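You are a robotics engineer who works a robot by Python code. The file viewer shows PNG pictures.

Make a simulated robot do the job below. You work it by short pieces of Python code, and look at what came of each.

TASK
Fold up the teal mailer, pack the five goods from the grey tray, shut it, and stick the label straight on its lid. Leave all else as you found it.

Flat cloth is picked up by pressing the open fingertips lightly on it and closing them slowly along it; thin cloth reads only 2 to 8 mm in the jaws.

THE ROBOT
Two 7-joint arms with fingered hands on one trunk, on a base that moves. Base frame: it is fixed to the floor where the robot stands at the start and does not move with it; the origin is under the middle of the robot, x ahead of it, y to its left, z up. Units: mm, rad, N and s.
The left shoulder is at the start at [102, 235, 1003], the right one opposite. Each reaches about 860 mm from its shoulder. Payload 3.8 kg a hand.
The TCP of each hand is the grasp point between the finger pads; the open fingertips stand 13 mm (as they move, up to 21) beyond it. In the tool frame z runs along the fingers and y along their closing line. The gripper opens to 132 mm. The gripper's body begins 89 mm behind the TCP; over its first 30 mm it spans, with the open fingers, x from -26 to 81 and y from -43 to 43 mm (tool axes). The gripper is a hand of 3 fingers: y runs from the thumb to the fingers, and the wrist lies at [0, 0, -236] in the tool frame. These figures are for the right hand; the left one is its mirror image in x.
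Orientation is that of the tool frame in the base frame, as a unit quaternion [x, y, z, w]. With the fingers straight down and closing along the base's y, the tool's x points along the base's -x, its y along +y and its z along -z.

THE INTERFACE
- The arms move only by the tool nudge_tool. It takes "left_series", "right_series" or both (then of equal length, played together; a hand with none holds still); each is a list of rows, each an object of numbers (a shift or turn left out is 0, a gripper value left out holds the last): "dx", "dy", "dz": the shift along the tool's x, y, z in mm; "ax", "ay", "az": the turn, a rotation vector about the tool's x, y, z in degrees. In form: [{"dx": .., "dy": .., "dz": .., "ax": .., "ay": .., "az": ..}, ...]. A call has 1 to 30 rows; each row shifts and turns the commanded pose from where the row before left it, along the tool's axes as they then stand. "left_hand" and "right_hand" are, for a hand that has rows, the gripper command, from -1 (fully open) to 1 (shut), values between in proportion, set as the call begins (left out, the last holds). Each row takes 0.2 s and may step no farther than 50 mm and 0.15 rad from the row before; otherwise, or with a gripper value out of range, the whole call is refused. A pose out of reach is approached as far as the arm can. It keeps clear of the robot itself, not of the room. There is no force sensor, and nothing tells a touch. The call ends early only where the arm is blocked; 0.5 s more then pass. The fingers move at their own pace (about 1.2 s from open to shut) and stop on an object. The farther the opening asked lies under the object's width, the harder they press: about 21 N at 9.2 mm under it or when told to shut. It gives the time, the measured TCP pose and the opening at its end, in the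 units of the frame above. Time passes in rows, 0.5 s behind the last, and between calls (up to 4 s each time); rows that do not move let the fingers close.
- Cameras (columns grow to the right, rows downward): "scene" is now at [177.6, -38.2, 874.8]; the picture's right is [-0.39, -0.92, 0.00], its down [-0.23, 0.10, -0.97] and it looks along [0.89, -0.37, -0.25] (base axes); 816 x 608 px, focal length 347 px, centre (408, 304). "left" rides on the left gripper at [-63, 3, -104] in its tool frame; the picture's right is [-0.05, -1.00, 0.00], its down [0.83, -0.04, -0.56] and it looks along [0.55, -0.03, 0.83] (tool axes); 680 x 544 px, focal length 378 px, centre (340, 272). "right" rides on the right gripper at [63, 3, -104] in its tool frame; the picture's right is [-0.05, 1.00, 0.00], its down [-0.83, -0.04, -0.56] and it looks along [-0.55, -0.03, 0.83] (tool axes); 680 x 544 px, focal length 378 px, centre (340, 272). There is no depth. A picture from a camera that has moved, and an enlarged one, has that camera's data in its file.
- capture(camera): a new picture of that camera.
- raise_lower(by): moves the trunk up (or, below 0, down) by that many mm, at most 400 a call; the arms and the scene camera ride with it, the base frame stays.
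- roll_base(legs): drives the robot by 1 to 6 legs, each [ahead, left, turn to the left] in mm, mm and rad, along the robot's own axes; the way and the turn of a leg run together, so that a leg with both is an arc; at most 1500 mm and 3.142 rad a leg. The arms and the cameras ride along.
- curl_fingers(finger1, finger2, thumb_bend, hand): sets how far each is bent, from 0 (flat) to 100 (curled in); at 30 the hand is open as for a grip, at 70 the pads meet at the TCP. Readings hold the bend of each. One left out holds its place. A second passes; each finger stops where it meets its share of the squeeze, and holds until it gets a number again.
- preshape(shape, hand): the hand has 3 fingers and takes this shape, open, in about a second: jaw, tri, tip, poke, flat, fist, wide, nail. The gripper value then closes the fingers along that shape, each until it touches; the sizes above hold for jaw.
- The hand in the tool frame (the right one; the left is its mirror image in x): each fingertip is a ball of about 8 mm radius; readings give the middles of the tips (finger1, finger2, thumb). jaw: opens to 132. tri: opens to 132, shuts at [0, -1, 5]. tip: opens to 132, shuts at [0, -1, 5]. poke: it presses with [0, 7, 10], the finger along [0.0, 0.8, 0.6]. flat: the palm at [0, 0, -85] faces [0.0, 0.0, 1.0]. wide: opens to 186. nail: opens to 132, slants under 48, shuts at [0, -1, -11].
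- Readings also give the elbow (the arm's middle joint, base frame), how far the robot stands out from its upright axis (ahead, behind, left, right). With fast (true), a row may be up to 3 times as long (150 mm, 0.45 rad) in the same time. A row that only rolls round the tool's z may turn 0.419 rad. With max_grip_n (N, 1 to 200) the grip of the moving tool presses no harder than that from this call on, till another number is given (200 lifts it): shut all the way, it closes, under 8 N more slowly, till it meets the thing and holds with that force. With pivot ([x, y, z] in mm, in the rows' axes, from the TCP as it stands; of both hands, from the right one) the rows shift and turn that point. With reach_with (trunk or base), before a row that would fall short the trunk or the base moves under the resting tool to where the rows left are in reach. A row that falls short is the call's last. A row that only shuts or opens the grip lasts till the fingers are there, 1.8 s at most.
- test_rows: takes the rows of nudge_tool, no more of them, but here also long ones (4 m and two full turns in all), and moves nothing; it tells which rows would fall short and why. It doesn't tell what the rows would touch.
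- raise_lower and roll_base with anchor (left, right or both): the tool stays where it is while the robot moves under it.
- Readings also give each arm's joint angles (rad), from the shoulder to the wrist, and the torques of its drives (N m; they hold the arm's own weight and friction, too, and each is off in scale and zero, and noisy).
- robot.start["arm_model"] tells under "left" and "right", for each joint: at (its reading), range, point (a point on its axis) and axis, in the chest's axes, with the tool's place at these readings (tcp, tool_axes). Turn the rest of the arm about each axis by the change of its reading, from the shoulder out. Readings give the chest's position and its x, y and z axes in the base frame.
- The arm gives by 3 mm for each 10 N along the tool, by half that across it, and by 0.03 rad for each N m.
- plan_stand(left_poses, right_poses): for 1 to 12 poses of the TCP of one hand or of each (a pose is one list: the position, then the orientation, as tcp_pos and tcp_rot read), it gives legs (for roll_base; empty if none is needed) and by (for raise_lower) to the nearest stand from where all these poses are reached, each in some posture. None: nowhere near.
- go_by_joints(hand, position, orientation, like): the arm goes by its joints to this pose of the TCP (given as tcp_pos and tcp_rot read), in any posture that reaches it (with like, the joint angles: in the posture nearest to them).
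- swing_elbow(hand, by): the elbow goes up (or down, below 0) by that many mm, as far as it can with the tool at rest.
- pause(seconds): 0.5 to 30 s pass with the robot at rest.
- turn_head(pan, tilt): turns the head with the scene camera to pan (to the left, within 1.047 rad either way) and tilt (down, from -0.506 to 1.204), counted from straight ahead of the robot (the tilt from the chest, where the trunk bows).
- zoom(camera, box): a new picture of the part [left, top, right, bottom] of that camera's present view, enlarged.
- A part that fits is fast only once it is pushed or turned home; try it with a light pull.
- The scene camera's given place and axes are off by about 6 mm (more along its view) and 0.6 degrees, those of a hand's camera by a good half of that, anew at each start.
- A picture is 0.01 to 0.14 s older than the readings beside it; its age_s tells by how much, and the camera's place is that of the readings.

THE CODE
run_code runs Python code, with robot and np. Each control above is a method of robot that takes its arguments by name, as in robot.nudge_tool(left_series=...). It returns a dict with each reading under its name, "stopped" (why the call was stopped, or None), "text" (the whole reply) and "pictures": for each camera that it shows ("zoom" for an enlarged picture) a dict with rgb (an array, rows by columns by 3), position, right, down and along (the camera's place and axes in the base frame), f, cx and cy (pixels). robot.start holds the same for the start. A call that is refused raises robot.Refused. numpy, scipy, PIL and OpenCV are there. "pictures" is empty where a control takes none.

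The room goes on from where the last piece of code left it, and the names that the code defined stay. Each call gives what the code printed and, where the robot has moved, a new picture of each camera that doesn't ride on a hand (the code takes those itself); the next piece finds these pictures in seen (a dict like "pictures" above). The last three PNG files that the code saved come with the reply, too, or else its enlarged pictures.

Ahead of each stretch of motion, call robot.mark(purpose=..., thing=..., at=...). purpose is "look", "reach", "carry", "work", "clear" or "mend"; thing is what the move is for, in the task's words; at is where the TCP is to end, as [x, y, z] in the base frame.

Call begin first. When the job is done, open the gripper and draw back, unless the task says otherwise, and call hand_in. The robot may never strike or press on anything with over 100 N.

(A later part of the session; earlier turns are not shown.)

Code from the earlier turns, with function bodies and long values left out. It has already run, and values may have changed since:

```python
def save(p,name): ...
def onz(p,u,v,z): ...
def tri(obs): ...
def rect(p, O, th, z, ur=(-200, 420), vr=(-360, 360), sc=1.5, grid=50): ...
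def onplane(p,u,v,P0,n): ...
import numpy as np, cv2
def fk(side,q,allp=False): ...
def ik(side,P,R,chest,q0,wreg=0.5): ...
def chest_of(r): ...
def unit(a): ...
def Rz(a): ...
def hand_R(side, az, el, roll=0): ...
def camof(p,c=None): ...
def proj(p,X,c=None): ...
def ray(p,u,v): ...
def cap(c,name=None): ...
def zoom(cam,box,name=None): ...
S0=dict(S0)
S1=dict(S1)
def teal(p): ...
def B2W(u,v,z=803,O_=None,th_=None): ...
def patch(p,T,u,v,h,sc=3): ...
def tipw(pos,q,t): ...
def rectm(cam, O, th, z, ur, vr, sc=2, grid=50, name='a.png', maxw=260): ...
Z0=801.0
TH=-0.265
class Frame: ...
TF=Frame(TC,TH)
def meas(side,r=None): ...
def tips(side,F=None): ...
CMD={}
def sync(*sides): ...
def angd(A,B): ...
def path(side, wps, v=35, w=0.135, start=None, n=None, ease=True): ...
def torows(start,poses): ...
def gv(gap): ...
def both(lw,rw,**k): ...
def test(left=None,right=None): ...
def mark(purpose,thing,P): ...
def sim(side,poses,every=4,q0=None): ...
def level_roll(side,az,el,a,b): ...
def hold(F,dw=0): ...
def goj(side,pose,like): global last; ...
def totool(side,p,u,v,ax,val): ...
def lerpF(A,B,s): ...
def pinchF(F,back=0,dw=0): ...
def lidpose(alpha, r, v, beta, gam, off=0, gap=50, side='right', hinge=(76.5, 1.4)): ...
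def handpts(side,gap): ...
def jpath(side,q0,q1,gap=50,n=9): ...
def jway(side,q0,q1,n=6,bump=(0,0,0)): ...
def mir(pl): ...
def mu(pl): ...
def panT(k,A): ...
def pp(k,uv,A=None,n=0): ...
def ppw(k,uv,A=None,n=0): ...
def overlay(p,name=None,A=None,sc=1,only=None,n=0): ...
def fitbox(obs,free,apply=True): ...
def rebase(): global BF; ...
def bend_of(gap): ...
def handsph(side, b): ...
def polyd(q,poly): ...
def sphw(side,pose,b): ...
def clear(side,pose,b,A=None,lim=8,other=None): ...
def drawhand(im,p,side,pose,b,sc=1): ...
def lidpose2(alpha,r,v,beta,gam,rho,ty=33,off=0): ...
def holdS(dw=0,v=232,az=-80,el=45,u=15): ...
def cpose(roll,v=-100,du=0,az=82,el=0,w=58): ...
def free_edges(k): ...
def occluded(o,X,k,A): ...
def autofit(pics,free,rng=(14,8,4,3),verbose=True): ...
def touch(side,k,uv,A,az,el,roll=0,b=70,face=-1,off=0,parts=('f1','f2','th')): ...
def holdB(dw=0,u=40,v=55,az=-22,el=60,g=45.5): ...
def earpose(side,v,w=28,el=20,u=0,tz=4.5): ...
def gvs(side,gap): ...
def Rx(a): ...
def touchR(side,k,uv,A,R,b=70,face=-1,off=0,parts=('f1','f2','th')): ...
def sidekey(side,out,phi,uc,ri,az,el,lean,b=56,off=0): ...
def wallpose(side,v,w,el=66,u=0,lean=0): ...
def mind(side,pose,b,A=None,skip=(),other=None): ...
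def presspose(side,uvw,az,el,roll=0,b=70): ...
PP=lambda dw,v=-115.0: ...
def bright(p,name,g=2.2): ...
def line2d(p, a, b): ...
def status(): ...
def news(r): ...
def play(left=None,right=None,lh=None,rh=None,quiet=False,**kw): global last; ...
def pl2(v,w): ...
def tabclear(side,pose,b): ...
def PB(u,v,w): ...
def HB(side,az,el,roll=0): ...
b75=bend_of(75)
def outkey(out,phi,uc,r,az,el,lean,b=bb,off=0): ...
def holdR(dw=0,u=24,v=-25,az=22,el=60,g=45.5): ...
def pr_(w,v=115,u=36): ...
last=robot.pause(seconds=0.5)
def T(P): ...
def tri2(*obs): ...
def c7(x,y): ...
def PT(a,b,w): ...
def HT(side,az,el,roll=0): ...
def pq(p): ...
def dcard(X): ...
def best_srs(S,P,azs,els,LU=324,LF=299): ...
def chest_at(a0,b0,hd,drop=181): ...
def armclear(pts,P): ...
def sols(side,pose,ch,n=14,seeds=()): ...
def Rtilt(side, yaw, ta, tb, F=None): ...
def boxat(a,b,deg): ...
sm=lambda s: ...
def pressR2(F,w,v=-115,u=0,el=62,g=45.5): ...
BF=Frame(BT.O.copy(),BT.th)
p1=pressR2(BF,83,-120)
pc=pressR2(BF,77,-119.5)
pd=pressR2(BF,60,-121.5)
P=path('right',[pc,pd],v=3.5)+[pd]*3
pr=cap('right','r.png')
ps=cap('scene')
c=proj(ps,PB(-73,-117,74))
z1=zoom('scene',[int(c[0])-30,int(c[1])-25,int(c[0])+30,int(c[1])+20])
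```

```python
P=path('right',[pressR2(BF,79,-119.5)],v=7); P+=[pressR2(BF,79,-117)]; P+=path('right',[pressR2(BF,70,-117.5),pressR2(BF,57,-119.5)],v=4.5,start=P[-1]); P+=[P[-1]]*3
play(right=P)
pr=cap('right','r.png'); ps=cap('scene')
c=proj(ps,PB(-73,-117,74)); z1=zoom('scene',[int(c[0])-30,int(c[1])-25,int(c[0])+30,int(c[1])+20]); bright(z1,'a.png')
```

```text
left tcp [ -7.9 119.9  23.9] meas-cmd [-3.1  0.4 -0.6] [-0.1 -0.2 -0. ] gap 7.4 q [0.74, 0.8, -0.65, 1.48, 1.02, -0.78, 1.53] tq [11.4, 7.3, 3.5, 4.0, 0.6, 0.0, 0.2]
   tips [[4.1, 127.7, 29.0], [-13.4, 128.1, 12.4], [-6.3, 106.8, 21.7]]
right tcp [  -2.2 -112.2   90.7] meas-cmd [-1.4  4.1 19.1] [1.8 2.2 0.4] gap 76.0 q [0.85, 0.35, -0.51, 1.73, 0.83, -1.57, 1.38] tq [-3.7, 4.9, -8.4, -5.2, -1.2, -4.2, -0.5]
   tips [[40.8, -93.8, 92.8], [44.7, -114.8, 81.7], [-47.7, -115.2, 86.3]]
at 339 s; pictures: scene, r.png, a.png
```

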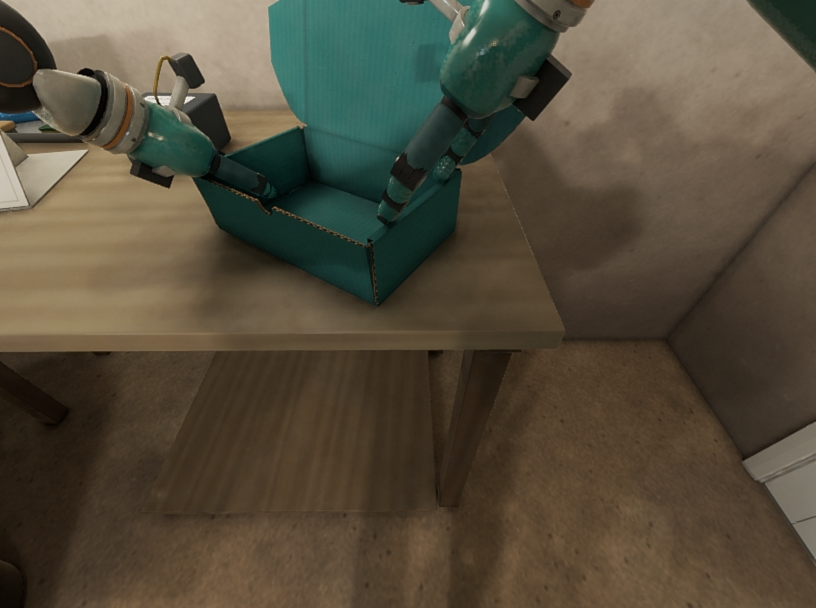

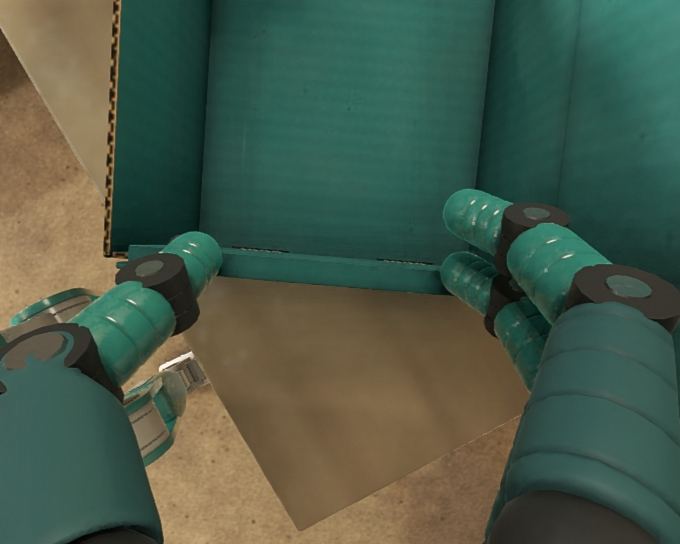

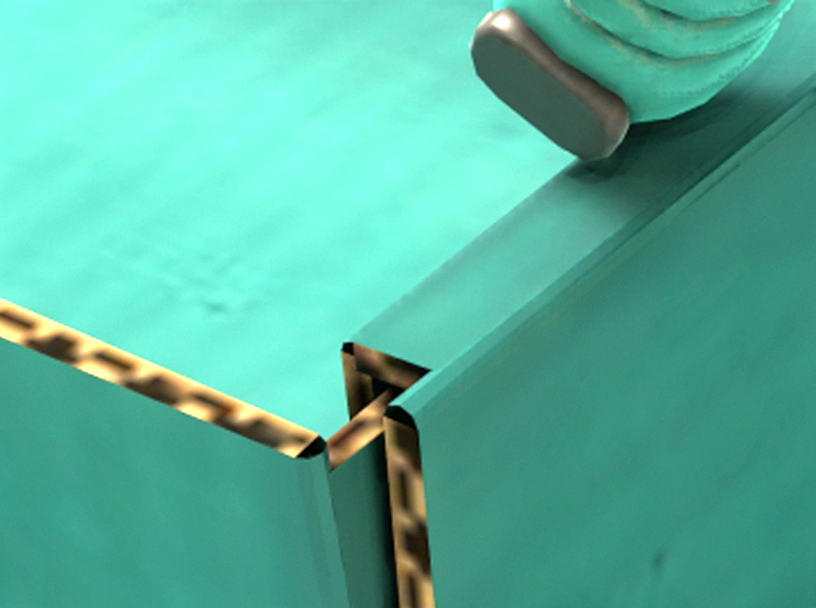

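```python
hv=(PT(20,90,170),HT('right',40,50,0))
mark('clear','teal mailer',hv[0])
P=[CMD['right']]*5+path('right',[pressR2(BF,90,-119.5),hv],v=16)
play(right=P,left=[CMD['left']],lh=gvs('left',40))
pr=cap('right','r.png'); ps=cap('scene')
c=proj(ps,PB(-73,-117,74)); z1=zoom('scene',[int(c[0])-30,int(c[1])-25,int(c[0])+30,int(c[1])+20]); bright(z1,'a.png')
c=proj(ps,PB(40,112,3)); z2=zoom('scene',[int(c[0])-30,int(c[1])-25,int(c[0])+30,int(c[1])+20]); bright(z2,'b.png')
```

```text
left tcp [ -7.2 119.7  23.4] meas-cmd [-2.4  0.2 -1.1] [-0.1  0.  -0.1] gap 40.7 q [0.74, 0.8, -0.65, 1.48, 1.02, -0.78, 1.53] tq [12.6, 8.0, 5.0, 3.2, 0.0, 0.7, 0.0]
   tips [[5.6, 147.3, 28.5], [-11.6, 148.2, 11.5], [-5.0, 90.1, 20.3]]
right tcp [ -42.6 -192.4  169.9] meas-cmd [ 2.1  1.1 -0.1] [ 0.1 -0.1 -0.1] gap 75.0 q [0.66, 0.38, -0.42, 2.34, 0.6, -1.81, 1.92] tq [10.2, 2.0, 2.7, 3.0, -0.2, 0.6, -0.0]
   tips [[4.1, -193.4, 173.1], [-1.4, -211.7, 158.0], [-86.9, -176.2, 167.2]]
at 344 s; pictures: scene, r.png, a.png, b.png
```

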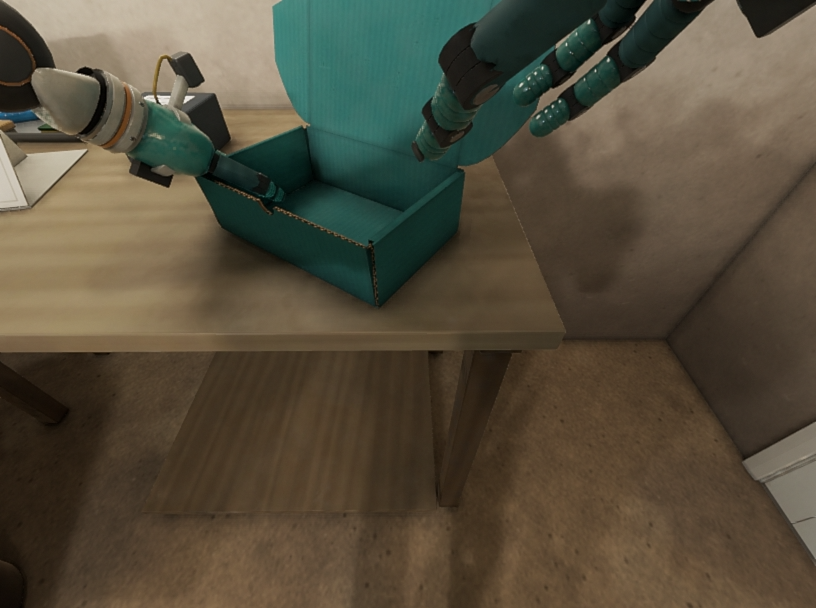

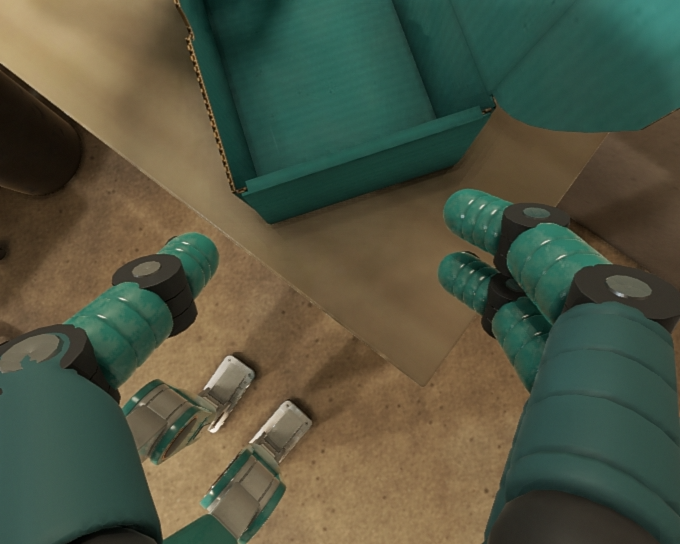

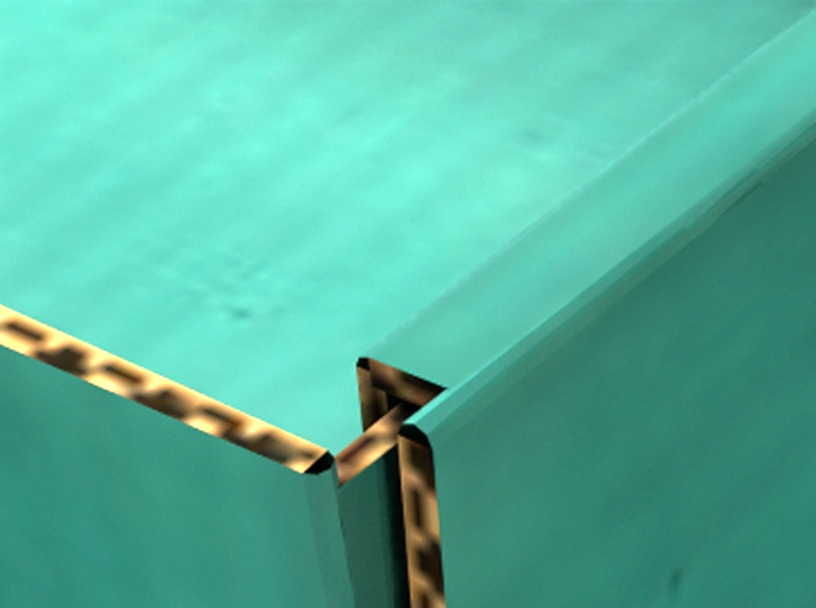

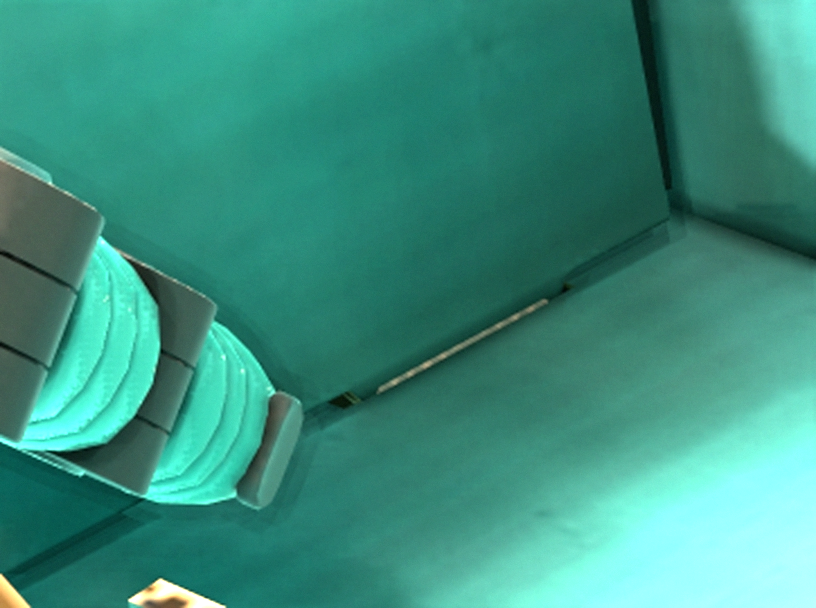

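```python
autofit([ps,pr],['back','front','du','dv','dth'],rng=(8,5,3)); rebase()
def tipposeL(u,v,w,el=60,lean=-18,az=0):
    R=Rx(-lean)@hand_R('left',az,el); t=np.array(last['left_fingertips'][1])
    return BF.p(np.array([u,v,w])-R@t),BF.R@R
h=tipposeL(0,113.5,93)
print(BF.inv(h[0]),[ (BF.inv(h[0]+h[1]@np.array(t))).round(1) for t in last['left_fingertips']])
P=path('left',[wallpose('left',118,60,52,-3),wallpose('left',116,96,57,0,-6),tipposeL(0,122,100),h],v=18)
for p in P: print(BF.inv(p[0]).round(0),mind('left',p,bend_of(40)))
sim('left',P,every=4)
```

```text
back=81.4(0.3) front=85.5(0.3) du=-1.3(0.3) dv=-3.3(0.3) dth=-1.0(0.1) n 132 med 0.50
[ 7.8 83.3 93.8] [array([ 20.9, 109.1, 104.2]), array([ -0. , 113.5,  93. ]), array([ 9.6, 56.4, 81.1])]
[ -6. 122.  33.] (11.3, 'thT-inL')
[ -7. 119.  49.] (13.6, 'thT-inL')
[ -6. 118.  66.] (14.9, 'thT-inL')
[ -5. 117.  86.] (16.2, 'thT-inL')
[ -3. 116. 100.] (20.9, 'f2T-outL')
[  3. 105. 101.] (17.2, 'f2T-outL')
[  8.  90. 100.] (15.0, 'f2T-spL')
[ 8. 83. 94.] (8.2, 'f2T-spL')
0 [0.76, 0.81, -0.65, 1.49, 1.02, -0.83, 1.55] err 0.0 elbow [-466.   93.  214.] wrist [-169.  121.  204.]
4 [0.97, 0.84, -0.71, 1.57, 0.98, -1.17, 1.7] err 0.0 elbow [-429.  109.  261.] wrist [-132.   96.  297.]
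7 [1.03, 0.75, -0.83, 1.66, 0.7, -1.31, 1.86] err 0.0 elbow [-398.   95.  257.] wrist [-110.   20.  288.]
at 344 s; pictures: none, as the robot has not moved
```

```python
mark('work','teal mailer: press the left wall top down',h[0])
play(left=P)
pl=cap('left','l.png'); ps=cap('scene')
c=proj(ps,PB(0,114,78)); z1=zoom('scene',[int(c[0])-60,int(c[1])-45,int(c[0])+60,int(c[1])+45]); bright(z1,'a.png')
print(BF.inv(camof(pl)[0]), proj(pl,PB(0,113.5,77)), proj(pl,BF.p(tips('left',BF)[1])))
```

```text
left tcp [ 5.7 81.3 94.1] meas-cmd [-2.1 -2.   0.3] [-0.  -0.1 -0.1] gap 40.7 q [1.02, 0.76, -0.84, 1.67, 0.7, -1.31, 1.87] tq [14.6, 6.8, 5.6, 2.4, -0.3, 0.2, 0.1]
   tips [[18.9, 107.1, 104.4], [-2.0, 111.5, 93.2], [7.5, 54.4, 81.4]]
right tcp [ -38.2 -189.6  167.5] meas-cmd [ 2.   1.4 -2.5] [ 0.1  0.  -0.1] gap 75.0 q [0.66, 0.38, -0.42, 2.34, 0.6, -1.8, 1.92] tq [10.1, 1.9, 2.7, 3.2, -0.2, 0.6, -0.0]
   tips [[8.5, -189.7, 170.6], [3.3, -208.2, 155.5], [-82.8, -174.1, 164.9]]
[  7.9  46.8 204.9] [262.2 267.2] [244.3 275.2]
at 347 s; pictures: scene, l.png, a.png
```

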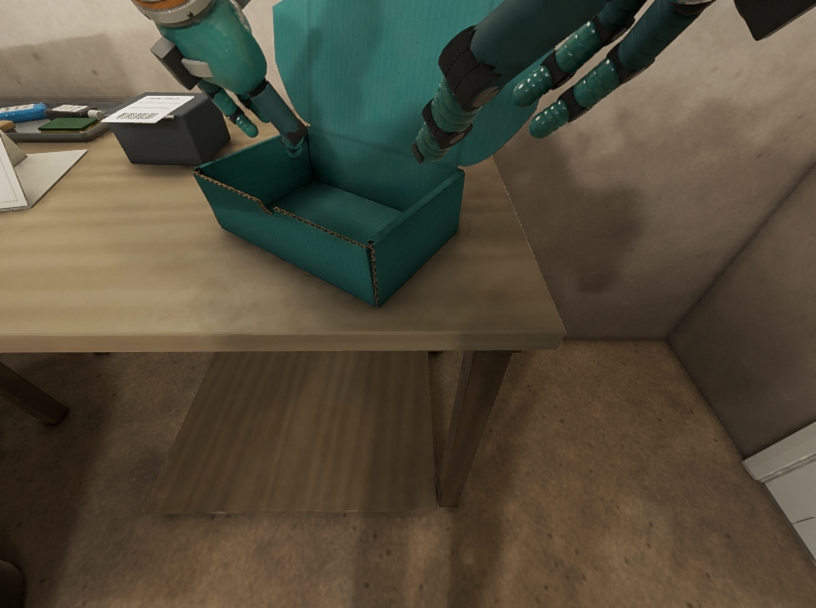

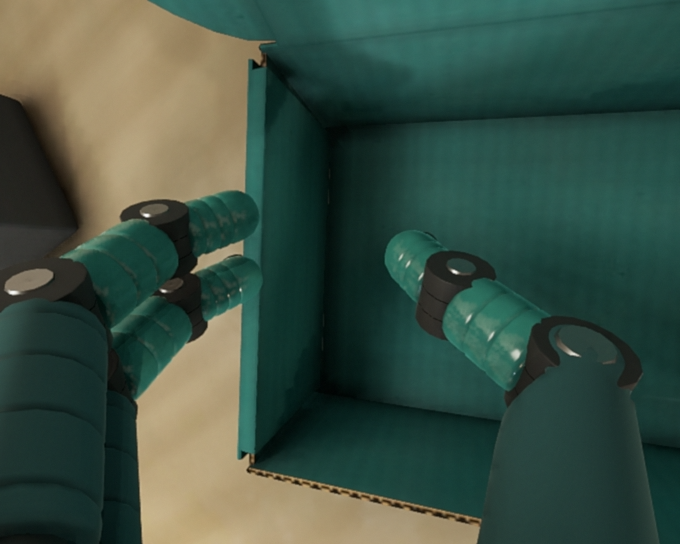

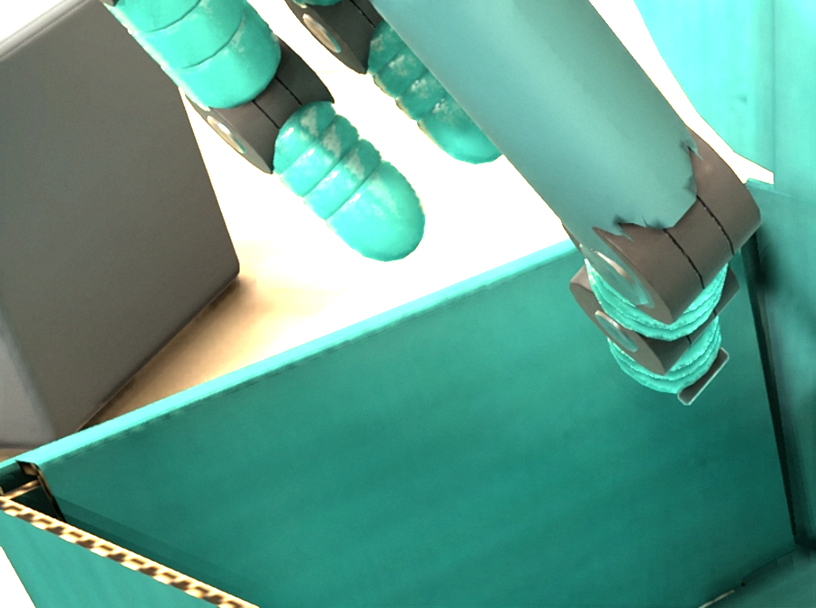

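```python
def tp(v,w): return (h[0]+BF.R@np.array([0,v-113.5,w-93]),h[1])
play(left=path('left',[tp(114.8,82)],v=4))
c=proj(ps,PB(-73,117,74)); bx=[int(c[0])-20,int(c[1])-25,int(c[0])+40,int(c[1])+20]
z1=zoom('scene',bx); bright(z1,'a.png')
tv=tips('left',BF)[1]
if 110.5<tv[1]<116.5:
    play(left=path('left',[tp(114.8,66)],v=4)+[tp(114.8,66)]*3)
z1=zoom('scene',bx); bright(z1,'b.png'); pl=cap('left','l.png')
```

```text
left tcp [ 4.2 84.3 85.2] meas-cmd [-3.6 -0.3  2.4] [ 0.4 -0.3 -0.2] gap 41.7 q [1.01, 0.75, -0.84, 1.66, 0.68, -1.29, 1.86] tq [11.3, 5.5, 3.3, 1.5, 0.2, -0.3, 0.2]
   tips [[17.4, 110.0, 95.8], [-3.3, 115.4, 84.0], [6.0, 57.5, 72.3]]
right tcp [ -38.4 -190.   167.2] meas-cmd [ 1.8  1.  -2.8] [ 0.1  0.  -0.1] gap 75.0 q [0.66, 0.38, -0.42, 2.34, 0.6, -1.8, 1.92] tq [10.0, 1.7, 3.0, 2.8, -0.2, 0.6, 0.0]
   tips [[8.3, -190.1, 170.3], [3.1, -208.5, 155.2], [-83.0, -174.4, 164.6]]
left tcp [ 6.  87.1 81.4] meas-cmd [-1.8  2.6 14.6] [ 2.6 -0.7  0.2] gap 43.2 q [1.0, 0.74, -0.86, 1.66, 0.63, -1.29, 1.87] tq [1.8, 0.8, -2.8, -0.1, 3.2, -0.2, 0.6]
   tips [[18.9, 112.5, 93.1], [-1.0, 125.1, 83.5], [8.1, 60.8, 67.5]]
right tcp [ -40.8 -190.5  169. ] meas-cmd [-0.6  0.5 -1. ] [ 0.3 -0.1  0. ] gap 75.0 q [0.66, 0.38, -0.42, 2.34, 0.6, -1.8, 1.92] tq [9.6, 1.4, 3.0, 2.8, -0.2, 0.7, -0.0]
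   tips [[5.8, -190.5, 172.2], [0.7, -208.9, 157.1], [-85.4, -175.1, 166.4]]
at 350 s; pictures: scene, a.png, b.png, l.png
```

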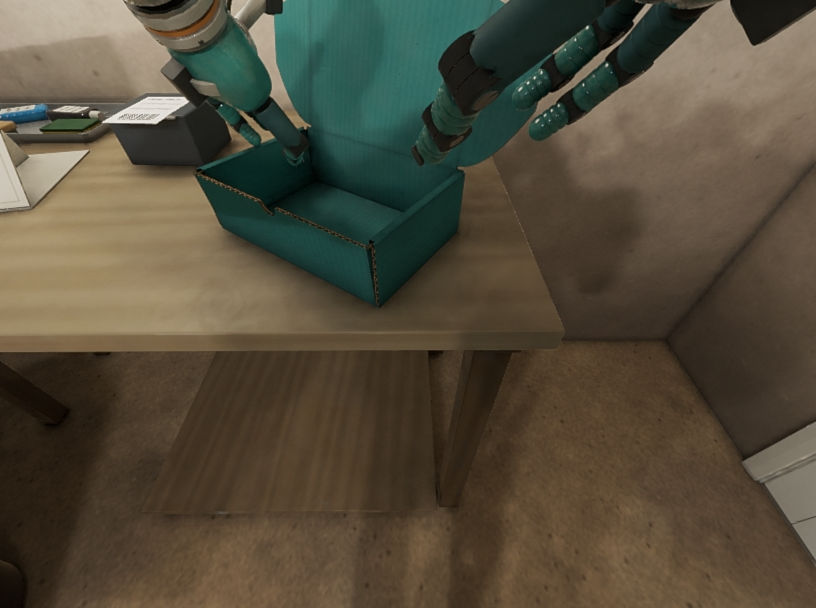

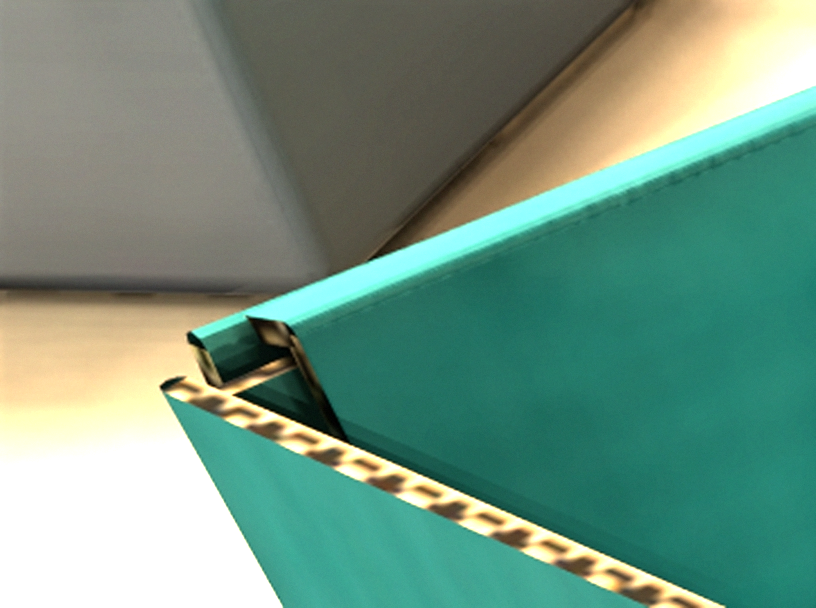

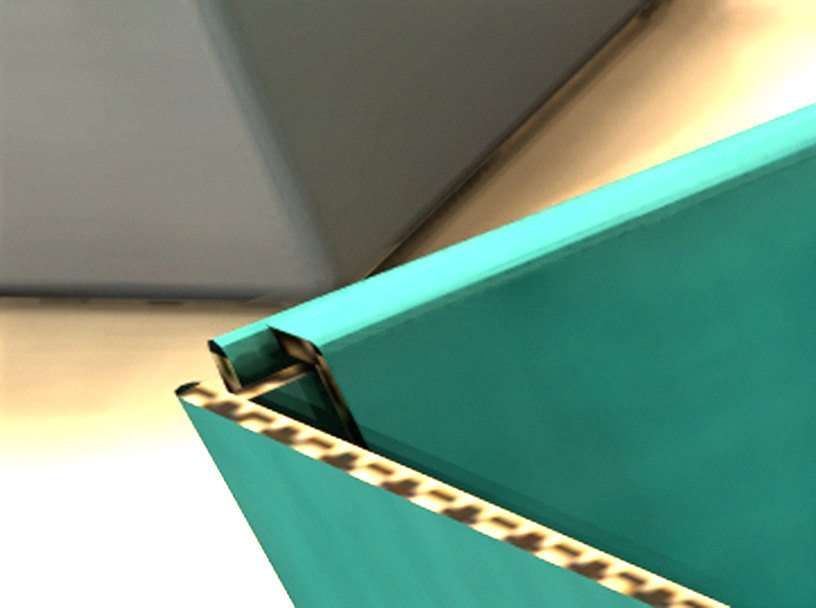

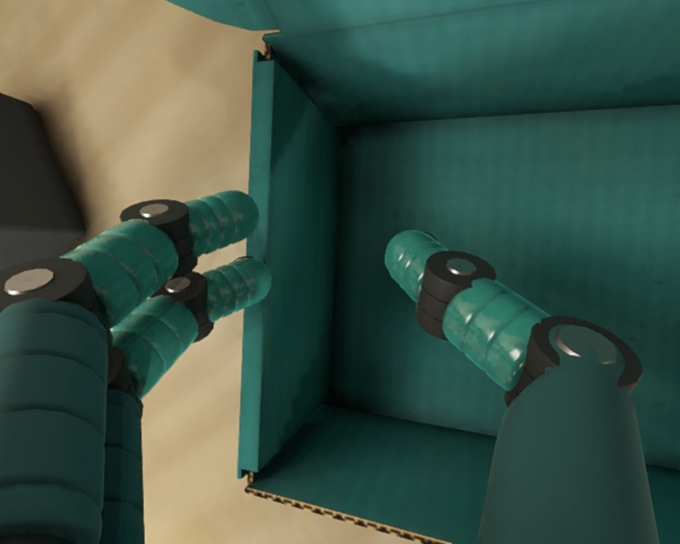

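```python
play(left=path('left',[tp(113.5,62)],v=3)+[tp(113.5,62)]*4)
z1=zoom('scene',bx); bright(z1,'a.png')
mark('clear','teal mailer',tp(110,130)[0])
play(left=path('left',[tp(114,90),tp(108,135)],v=14))
z1=zoom('scene',bx); bright(z1,'b.png'); pl=cap('left','l.png')
```

```text
left tcp [ 7.2 84.5 85.2] meas-cmd [-0.5  1.2 22.4] [ 2.6 -1.   0.2] gap 40.1 q [1.0, 0.74, -0.85, 1.66, 0.63, -1.3, 1.88] tq [-2.0, 0.5, -5.4, -1.7, 3.6, -0.5, 0.6]
   tips [[20.1, 109.9, 96.9], [-0.4, 113.1, 84.7], [9.4, 58.2, 71.3]]
right tcp [ -40.6 -190.5  168.8] meas-cmd [-0.4  0.4 -1.2] [ 0.3 -0.1  0. ] gap 75.0 q [0.66, 0.38, -0.42, 2.34, 0.6, -1.8, 1.92] tq [10.5, 1.3, 2.9, 3.4, -0.2, 0.6, -0.0]
   tips [[6.0, -190.6, 172.0], [0.9, -209.0, 156.9], [-85.2, -175.1, 166.2]]
left tcp [  5.6  76.3 134.7] meas-cmd [-2.1 -1.4 -1.1] [ 0.1 -0.  -0.1] gap 40.3 q [1.08, 0.78, -0.8, 1.71, 0.75, -1.4, 1.87] tq [14.6, 5.4, 5.6, 1.8, -0.5, 0.4, 0.0]
   tips [[18.8, 102.2, 145.1], [-2.2, 106.1, 133.1], [7.5, 49.4, 122.0]]
right tcp [ -38.2 -189.4  168.5] meas-cmd [ 2.   1.6 -1.5] [ 0.3 -0.1  0. ] gap 75.0 q [0.66, 0.38, -0.42, 2.34, 0.6, -1.81, 1.92] tq [9.8, 1.8, 3.0, 3.1, -0.3, 0.7, -0.0]
   tips [[8.5, -189.4, 171.7], [3.4, -207.8, 156.6], [-82.7, -173.9, 165.9]]
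at 355 s; pictures: scene, a.png, b.png, l.png
```

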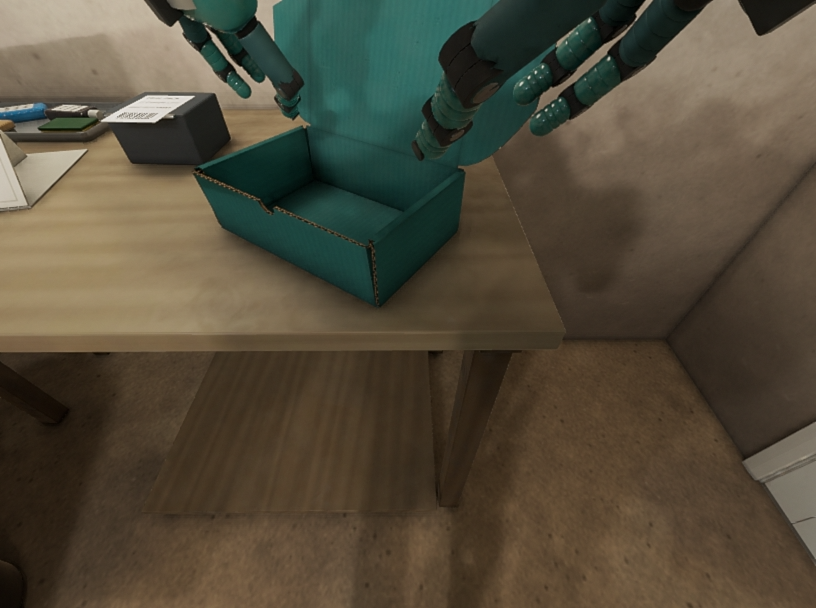

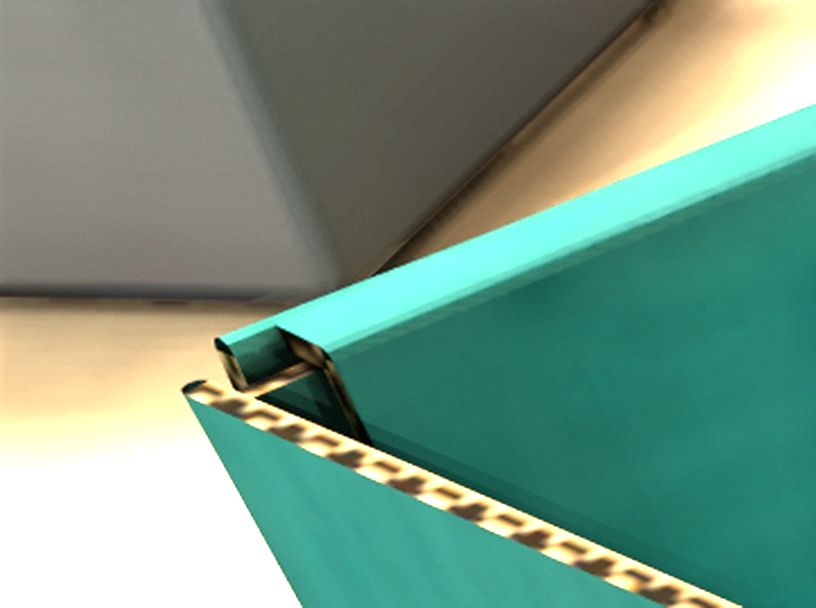

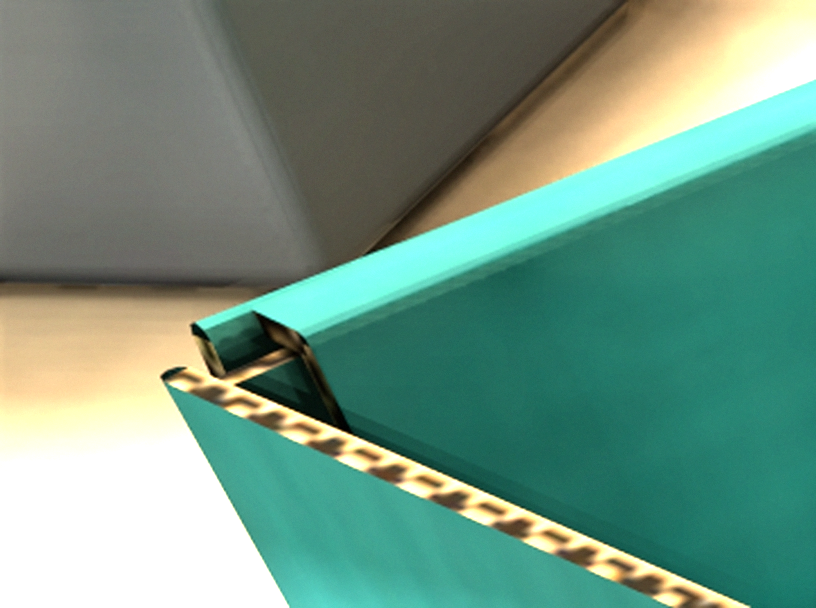

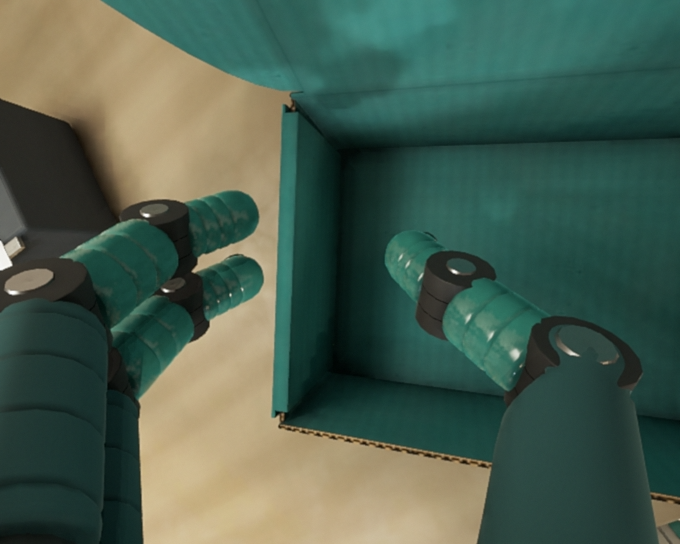

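```python
mark('look','the five goods in the grey tray',CMD['left'][0])
last=robot.turn_head(pan=0.85,tilt=0.48); 
ST=cap('scene','s.png')
c=proj(ST,PT(510,850,15)); print(c)
ZT=zoom('scene',[int(c[0])-70,int(c[1])-52,int(c[0])+70,int(c[1])+52]); bright(ZT,'a.png')
```

```text
[434.9 224.8]
at 356 s; pictures: scene, s.png, a.png
```

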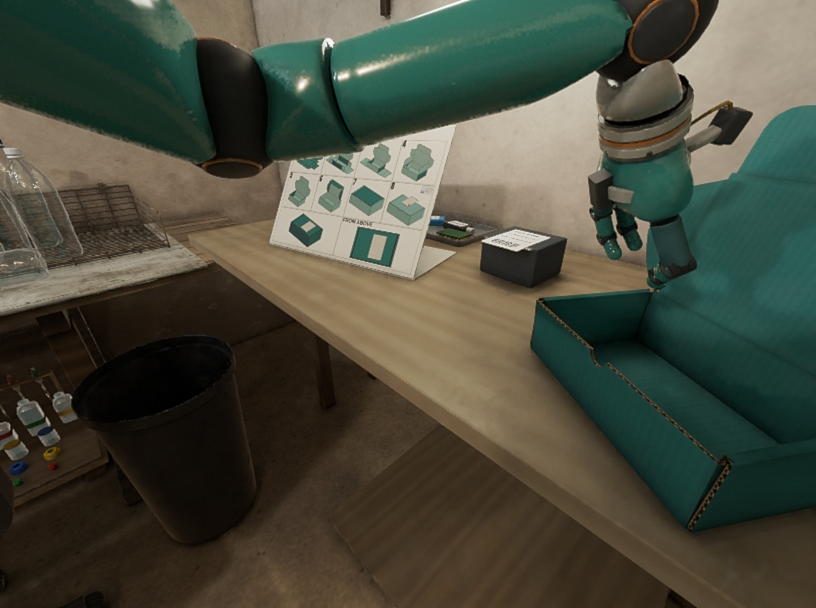

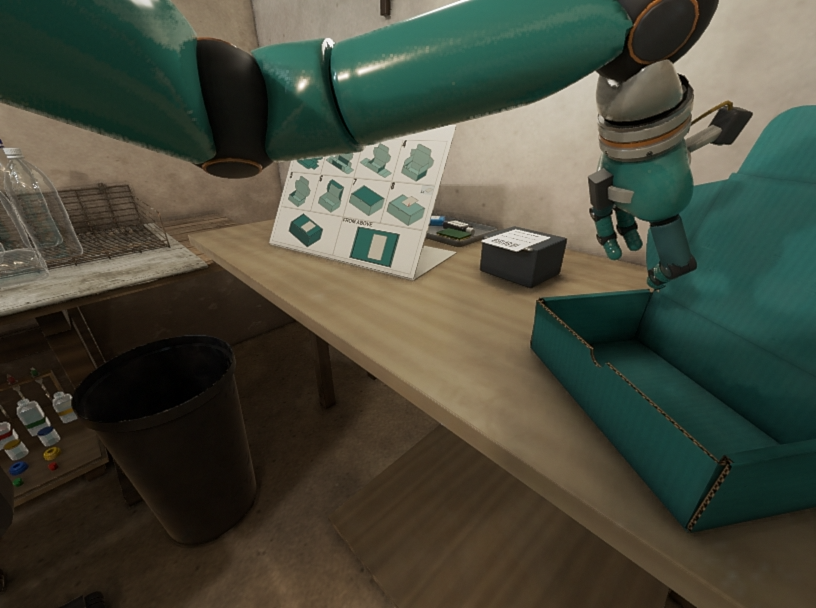

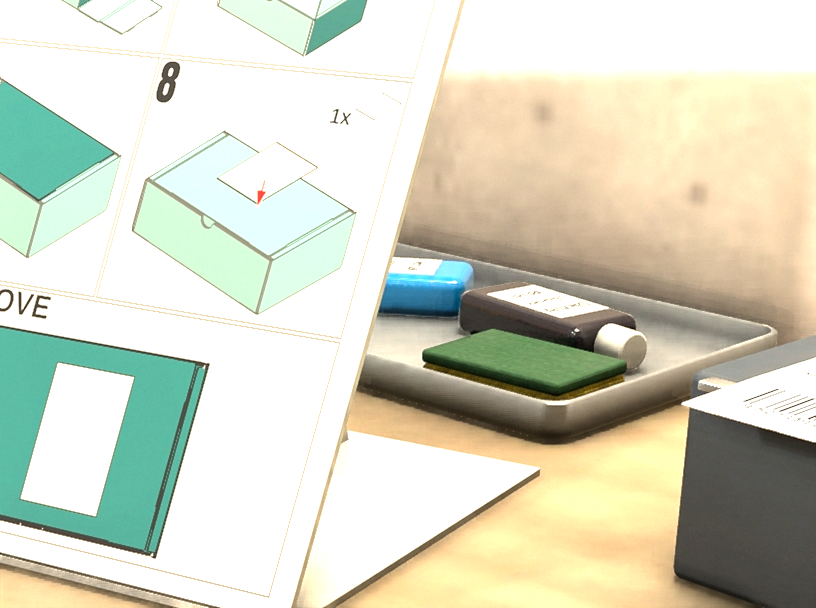

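```python
print('cam',T(camof(ST)[0]))
print('bin base',[T(onz(ST,x,y,0)).tolist() for x,y in [(195,544),(240,520),(256,490),(170,535)]])
for z in (500,550,600): print('rim',z,[T(onz(ST,x,y,z)).tolist() for x,y in [(73,400),(130,425),(200,400),(235,360),(190,335),(120,352)]])
print('table corner',T(onz(ST,187,233,Z0)),'chair wheel',T(onz(ST,85,602,30)))
print('card',[T(onz(ST,x,y,Z0+1)).tolist() for x,y in [(270,244),(414,278),(457,252)]])
X,e=tri2((S0,64,61),(S1,368,115),(ST,455,126)); print('top right',T(X),e)
q,e,pts=ik('left',*meas('left'),chest_of(last),np.array(last['left_joint angles']))
o=camof(ST)[0]
for nm,X in [('S',pts[1]),('mid upper',(pts[1]+pts[3]*3)/4),('E',pts[3]),('mid fore',(pts[3]+pts[5])/2),('j6',pts[5]),('j7',pts[6])]:
    print(nm,T(X),proj(ST,X).round(0),proj(ST,X+[0,0,-45]).round(0))
for n,pts_,z in [('sponge',[(423,357),(488,330),(626,364),(560,391)],24),('bottle',[(463,297),(520,283),(640,310),(585,330),(630,348)],28),('blue',[(473,265),(465,290)],30),('tray bottom',[(365,385),(553,442),(690,395)],0),('rim',[(370,355),(553,403),(775,328),(400,243)],18)]:
    print(n,[T(onz(ZT,*p,Z0+z)).tolist() for p in pts_])
```

```text
cam [-222.  205.  268.]
bin base [[-265.0, 1036.0, -801.0], [-146.0, 1015.0, -801.0], [-70.0, 1078.0, -801.0], [-310.0, 1114.0, -801.0]]
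rim 500 [[-353.0, 1185.0, -301.0], [-272.0, 1002.0, -301.0], [-141.0, 980.0, -301.0], [-25.0, 1081.0, -301.0], [-75.0, 1305.0, -301.0], [-243.0, 1344.0, -301.0]]
rim 550 [[-342.0, 1099.0, -251.0], [-268.0, 932.0, -251.0], [-149.0, 912.0, -251.0], [-42.0, 1004.0, -251.0], [-88.0, 1208.0, -251.0], [-241.0, 1244.0, -251.0]]
rim 600 [[-330.0, 1013.0, -201.0], [-263.0, 862.0, -201.0], [-156.0, 844.0, -201.0], [-60.0, 927.0, -201.0], [-101.0, 1112.0, -201.0], [-239.0, 1144.0, -201.0]]
table corner [  -4. 1305.    0.] chair wheel [-498. 1055. -771.]
card [[115.0, 1048.0, 1.0], [221.0, 645.0, 1.0], [403.0, 684.0, 1.0]]
top right [352. 669. 265.] [0.7, 1.6, 1.0]
S [-367.  371.  387.] [-75836946. -39661961.] [-75847076. -25829975.]
mid upper [-173.  490.  303.] [120.  54.] [147. 142.]
E [-108.  530.  275.] [225. 114.] [238. 174.]
mid fore [-17. 415. 302.] [410.  69.] [410. 140.]
j6 [ 75. 300. 329.] [644.  13.] [624.  97.]
j7 [106. 297. 284.] [643.  99.] [625. 165.]
sponge [[427.0, 770.0, 24.0], [480.0, 779.0, 24.0], [481.0, 703.0, 24.0], [430.0, 698.0, 24.0]]
bottle [[505.0, 815.0, 28.0], [545.0, 813.0, 28.0], [545.0, 743.0, 28.0], [500.0, 739.0, 28.0], [490.0, 708.0, 28.0]]
blue [[550.0, 847.0, 30.0], [509.0, 817.0, 30.0]]
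tray bottom [[437.0, 813.0, 0.0], [434.0, 703.0, 0.0], [531.0, 702.0, 0.0]]
rim [[428.0, 802.0, 18.0], [430.0, 701.0, 18.0], [596.0, 703.0, 18.0], [598.0, 939.0, 18.0]]
at 356 s; pictures: none, as the robot has not moved
```

```python
def base_now():
    x,y,h=last['robot x, y, heading']; p=TF.inv(np.array([x,y,801.])); return p[0],p[1],np.degrees(h-TH)
def leg_to(a,b,hd):
    a0,b0,h0=base_now(); th=np.radians(hd-h0); D=np.array([a-a0,b-b0,0])
    d=Rz(-np.radians(h0)-th/2)@D/np.sinc(th/2/np.pi); return [float(d[0]),float(d[1]),float(th)]
def along_leg(leg,s):
    a0,b0,h0=base_now(); th=leg[2]*s
    D=Rz(np.radians(h0)+th/2)@np.array([leg[0],leg[1],0])*s*np.sinc(th/2/np.pi); return a0+D[0],b0+D[1],h0+np.degrees(th)
leg=leg_to(-235,600,-72); print(base_now(),leg)
q=np.array(last['left_joint angles']); qr=np.array(last['right_joint angles'])
for s in np.linspace(0,1,11):
    st=along_leg(leg,s); ch=chest_at(*st,0)
    q,e,pts=ik('left',*CMD['left'],ch,q)
    Pr,Rr=fk('right',qr); Pr=ch[1]@Pr+ch[0]
    print(np.round(st),q.round(2),round(e,1),'elbow',T(pts[3]),'rightTCP',T(Pr),mind('right',(Pr,ch[1]@Rr),b75))
```

```text
(np.float64(-391.8531694343874), np.float64(132.39147859369683), np.float64(0.17188733853924712)) [-157.45577576679224, 503.3438388897388, -1.2596370614359174]
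[-392.  132.    0.] [ 1.1  0.8 -0.8  1.7  0.8 -1.4  1.9] 0.0 elbow [-107.  529.  275.] rightTCP [ 22.  93. 169.] (92.5, 'f1T-dustR')
[-405.  184.   -7.] [ 1.1  0.8 -0.8  1.7  0.7 -1.5  2. ] 0.0 elbow [-76. 550. 274.] rightTCP [  1.  92. 169.] (100.8, 'thT-outR')
[-411.  236.  -14.] [ 1.   0.8 -0.8  1.8  0.7 -1.5  2.1] 0.0 elbow [-43. 567. 272.] rightTCP [-20.  94. 169.] (107.3, 'thT-outR')
[-410.  289.  -21.] [ 1.   0.8 -0.8  1.8  0.7 -1.6  2.2] 0.0 elbow [ -7. 580. 270.] rightTCP [-40.  99. 169.] (114.8, 'thT-outR')
[-403.  341.  -29.] [ 1.   0.8 -0.7  1.8  0.6 -1.7  2.3] 0.0 elbow [ 32. 589. 268.] rightTCP [-60. 106. 169.] (122.9, 'thT-outR')
[-390.  392.  -36.] [ 1.   0.9 -0.7  1.9  0.6 -1.8  2.4] 0.0 elbow [ 71. 591. 265.] rightTCP [-78. 116. 169.] (131.0, 'thT-front')
[-370.  441.  -43.] [ 0.9  0.9 -0.7  1.9  0.6 -1.9  2.5] 0.0 elbow [112. 589. 262.] rightTCP [-95. 128. 169.] (139.2, 'thT-front')
[-344.  486.  -50.] [ 0.9  0.9 -0.7  2.   0.6 -1.9  2.6] 0.0 elbow [151. 580. 258.] rightTCP [-111.  142.  169.] (147.5, 'thT-front')
[-312.  529.  -58.] [ 0.9  0.9 -0.8  2.   0.7 -2.   2.8] 0.0 elbow [200. 567. 275.] rightTCP [-125.  158.  169.] (155.7, 'thT-front')
[-276.  567.  -65.] [ 1.   1.  -0.8  2.   0.8 -2.   3. ] 5.1 elbow [248. 548. 299.] rightTCP [-136.  175.  169.] (163.8, 'thT-front')
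[-235.  600.  -72.] [ 0.9  1.1 -0.7  2.1  0.8 -2.   3. ] 29.0 elbow [290. 541. 290.] rightTCP [-146.  194.  169.] (171.7, 'thT-front')
at 356 s; pictures: none, as the robot has not moved
```

```python
ch0=chest_of(last); q00=np.array(last['left_joint angles'])
def simq(side,poses,ch,q0):
    q=np.array(q0,float); out=[]
    for p in poses:
        q,e,pts=ik(side,p[0],p[1],ch,q); out.append((q.copy(),e,pts))
    return out
for az,el,P in [(-70,55,(200,350,160)),(-80,45,(200,380,160)),(-60,40,(230,390,160))]:
    pose=(PT(*P),HT('left',az,el))
    pp_=path('left',[pose]); o=simq('left',pp_,ch0,q00); q=o[-1][0]
    print(az,el,P,'start',q.round(2),round(o[-1][1],1),mind('left',pose,bend_of(40)))
    for s in np.linspace(0,1,11)[1:]:
        q,e,pts=ik('left',*pose,chest_at(*along_leg(leg,s),0),q)
        if s in (0.5,1.0): print('   ',s,q.round(2),round(e,1),T(pts[3]),armclear(pts,pose[0]))
```

```text
-70 55 (200, 350, 160) start [ 1.   0.9 -0.5  1.3  1.6 -1.4  0.8] 0.0 (71.9, 'f2T-spL')
    0.5 [ 0.6  1.3 -0.3  1.9  1.4 -1.2  1.6] 0.0 [ 32. 745. 301.] 218
    1.0 [ 0.1  1.4  0.   2.5  1.  -1.3  2.6] 6.4 [312. 729. 325.] 11
-80 45 (200, 380, 160) start [ 1.   0.9 -0.5  1.   1.8 -1.5  0.4] 0.0 (73.0, 'thT-spL')
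    0.5 [ 0.3  1.3 -0.1  1.9  1.6 -1.   1.1] 0.0 [ -3. 785. 286.] 177
    1.0 [-1.1  1.7  0.8  2.5  0.6 -0.6  2.8] 12.6 [289. 785. 461.] 127
-60 40 (230, 390, 160) start [ 0.9  0.9 -0.4  1.2  1.7 -1.2  0.7] 0.0 (77.7, 'thT-spL')
    0.5 [ 0.2  1.2 -0.   2.   1.2 -0.9  1.6] 0.0 [-21. 795. 268.] 182
    1.0 [-0.9  1.7  0.6  2.5  0.6 -0.8  3. ] 36.7 [291. 794. 438.] 113
at 356 s; pictures: none, as the robot has not moved
```

```python
for az,el,P in [(-70,65,(150,260,150)),(-90,70,(150,260,150)),(-70,78,(140,260,140)),(-100,80,(140,260,140))]:
    pose=(PT(*P),HT('left',az,el))
    pp_=path('left',[pose]); o=simq('left',pp_,ch0,q00); q=o[-1][0]
    print(az,el,P,'start',q.round(2),round(o[-1][1],1),mind('left',pose,bend_of(40),other=(CMD['right'],b75)))
    for s in np.linspace(0,1,11)[1:]:
        q,e,pts=ik('left',*pose,chest_at(*along_leg(leg,s),0),q)
        if s in (0.5,1.0): print('   ',s,q.round(2),round(e,1),T(pts[3]),armclear(pts,pose[0]))
```

```text
-70 65 (150, 260, 150) start [ 1.1  0.8 -0.7  1.6  1.4 -1.5  1.1] 0.0 (73.4, 'thT-front')
    0.5 [ 0.9  1.  -0.6  1.9  1.2 -1.4  1.9] 0.0 [ 72. 639. 286.] 203
    1.0 [ 0.8  1.1 -0.5  2.2  1.  -1.7  2.6] 0.0 [298. 576. 281.] 55
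-90 70 (150, 260, 150) start [ 1.2  0.8 -0.8  1.4  1.5 -1.6  0.8] 0.0 (69.6, 'thT-front')
    0.5 [ 1.   1.  -0.6  1.8  1.4 -1.5  1.4] 0.0 [ 80. 623. 301.] 207
    1.0 [ 0.8  1.2 -0.5  2.1  1.2 -1.5  2.2] 0.0 [309. 586. 308.] 51
-70 78 (140, 260, 140) start [ 1.2  0.7 -0.8  1.5  1.3 -1.6  1.2] 0.0 (59.7, 'thT-front')
    0.5 [ 1.1  0.9 -0.7  1.8  1.2 -1.6  1.9] 0.0 [ 82. 593. 296.] 209
    1.0 [ 0.9  1.1 -0.6  2.1  1.2 -1.8  2.6] 0.0 [290. 541. 289.] 91
-100 80 (140, 260, 140) start [ 1.3  0.7 -0.9  1.4  1.4 -1.7  0.7] 0.0 (56.2, 'thT-front')
    0.5 [ 1.1  0.9 -0.8  1.7  1.4 -1.6  1.3] 0.0 [ 87. 587. 313.] 215
    1.0 [ 0.9  1.1 -0.6  2.   1.3 -1.6  2. ] 0.0 [300. 550. 314.] 87
at 356 s; pictures: none, as the robot has not moved
```

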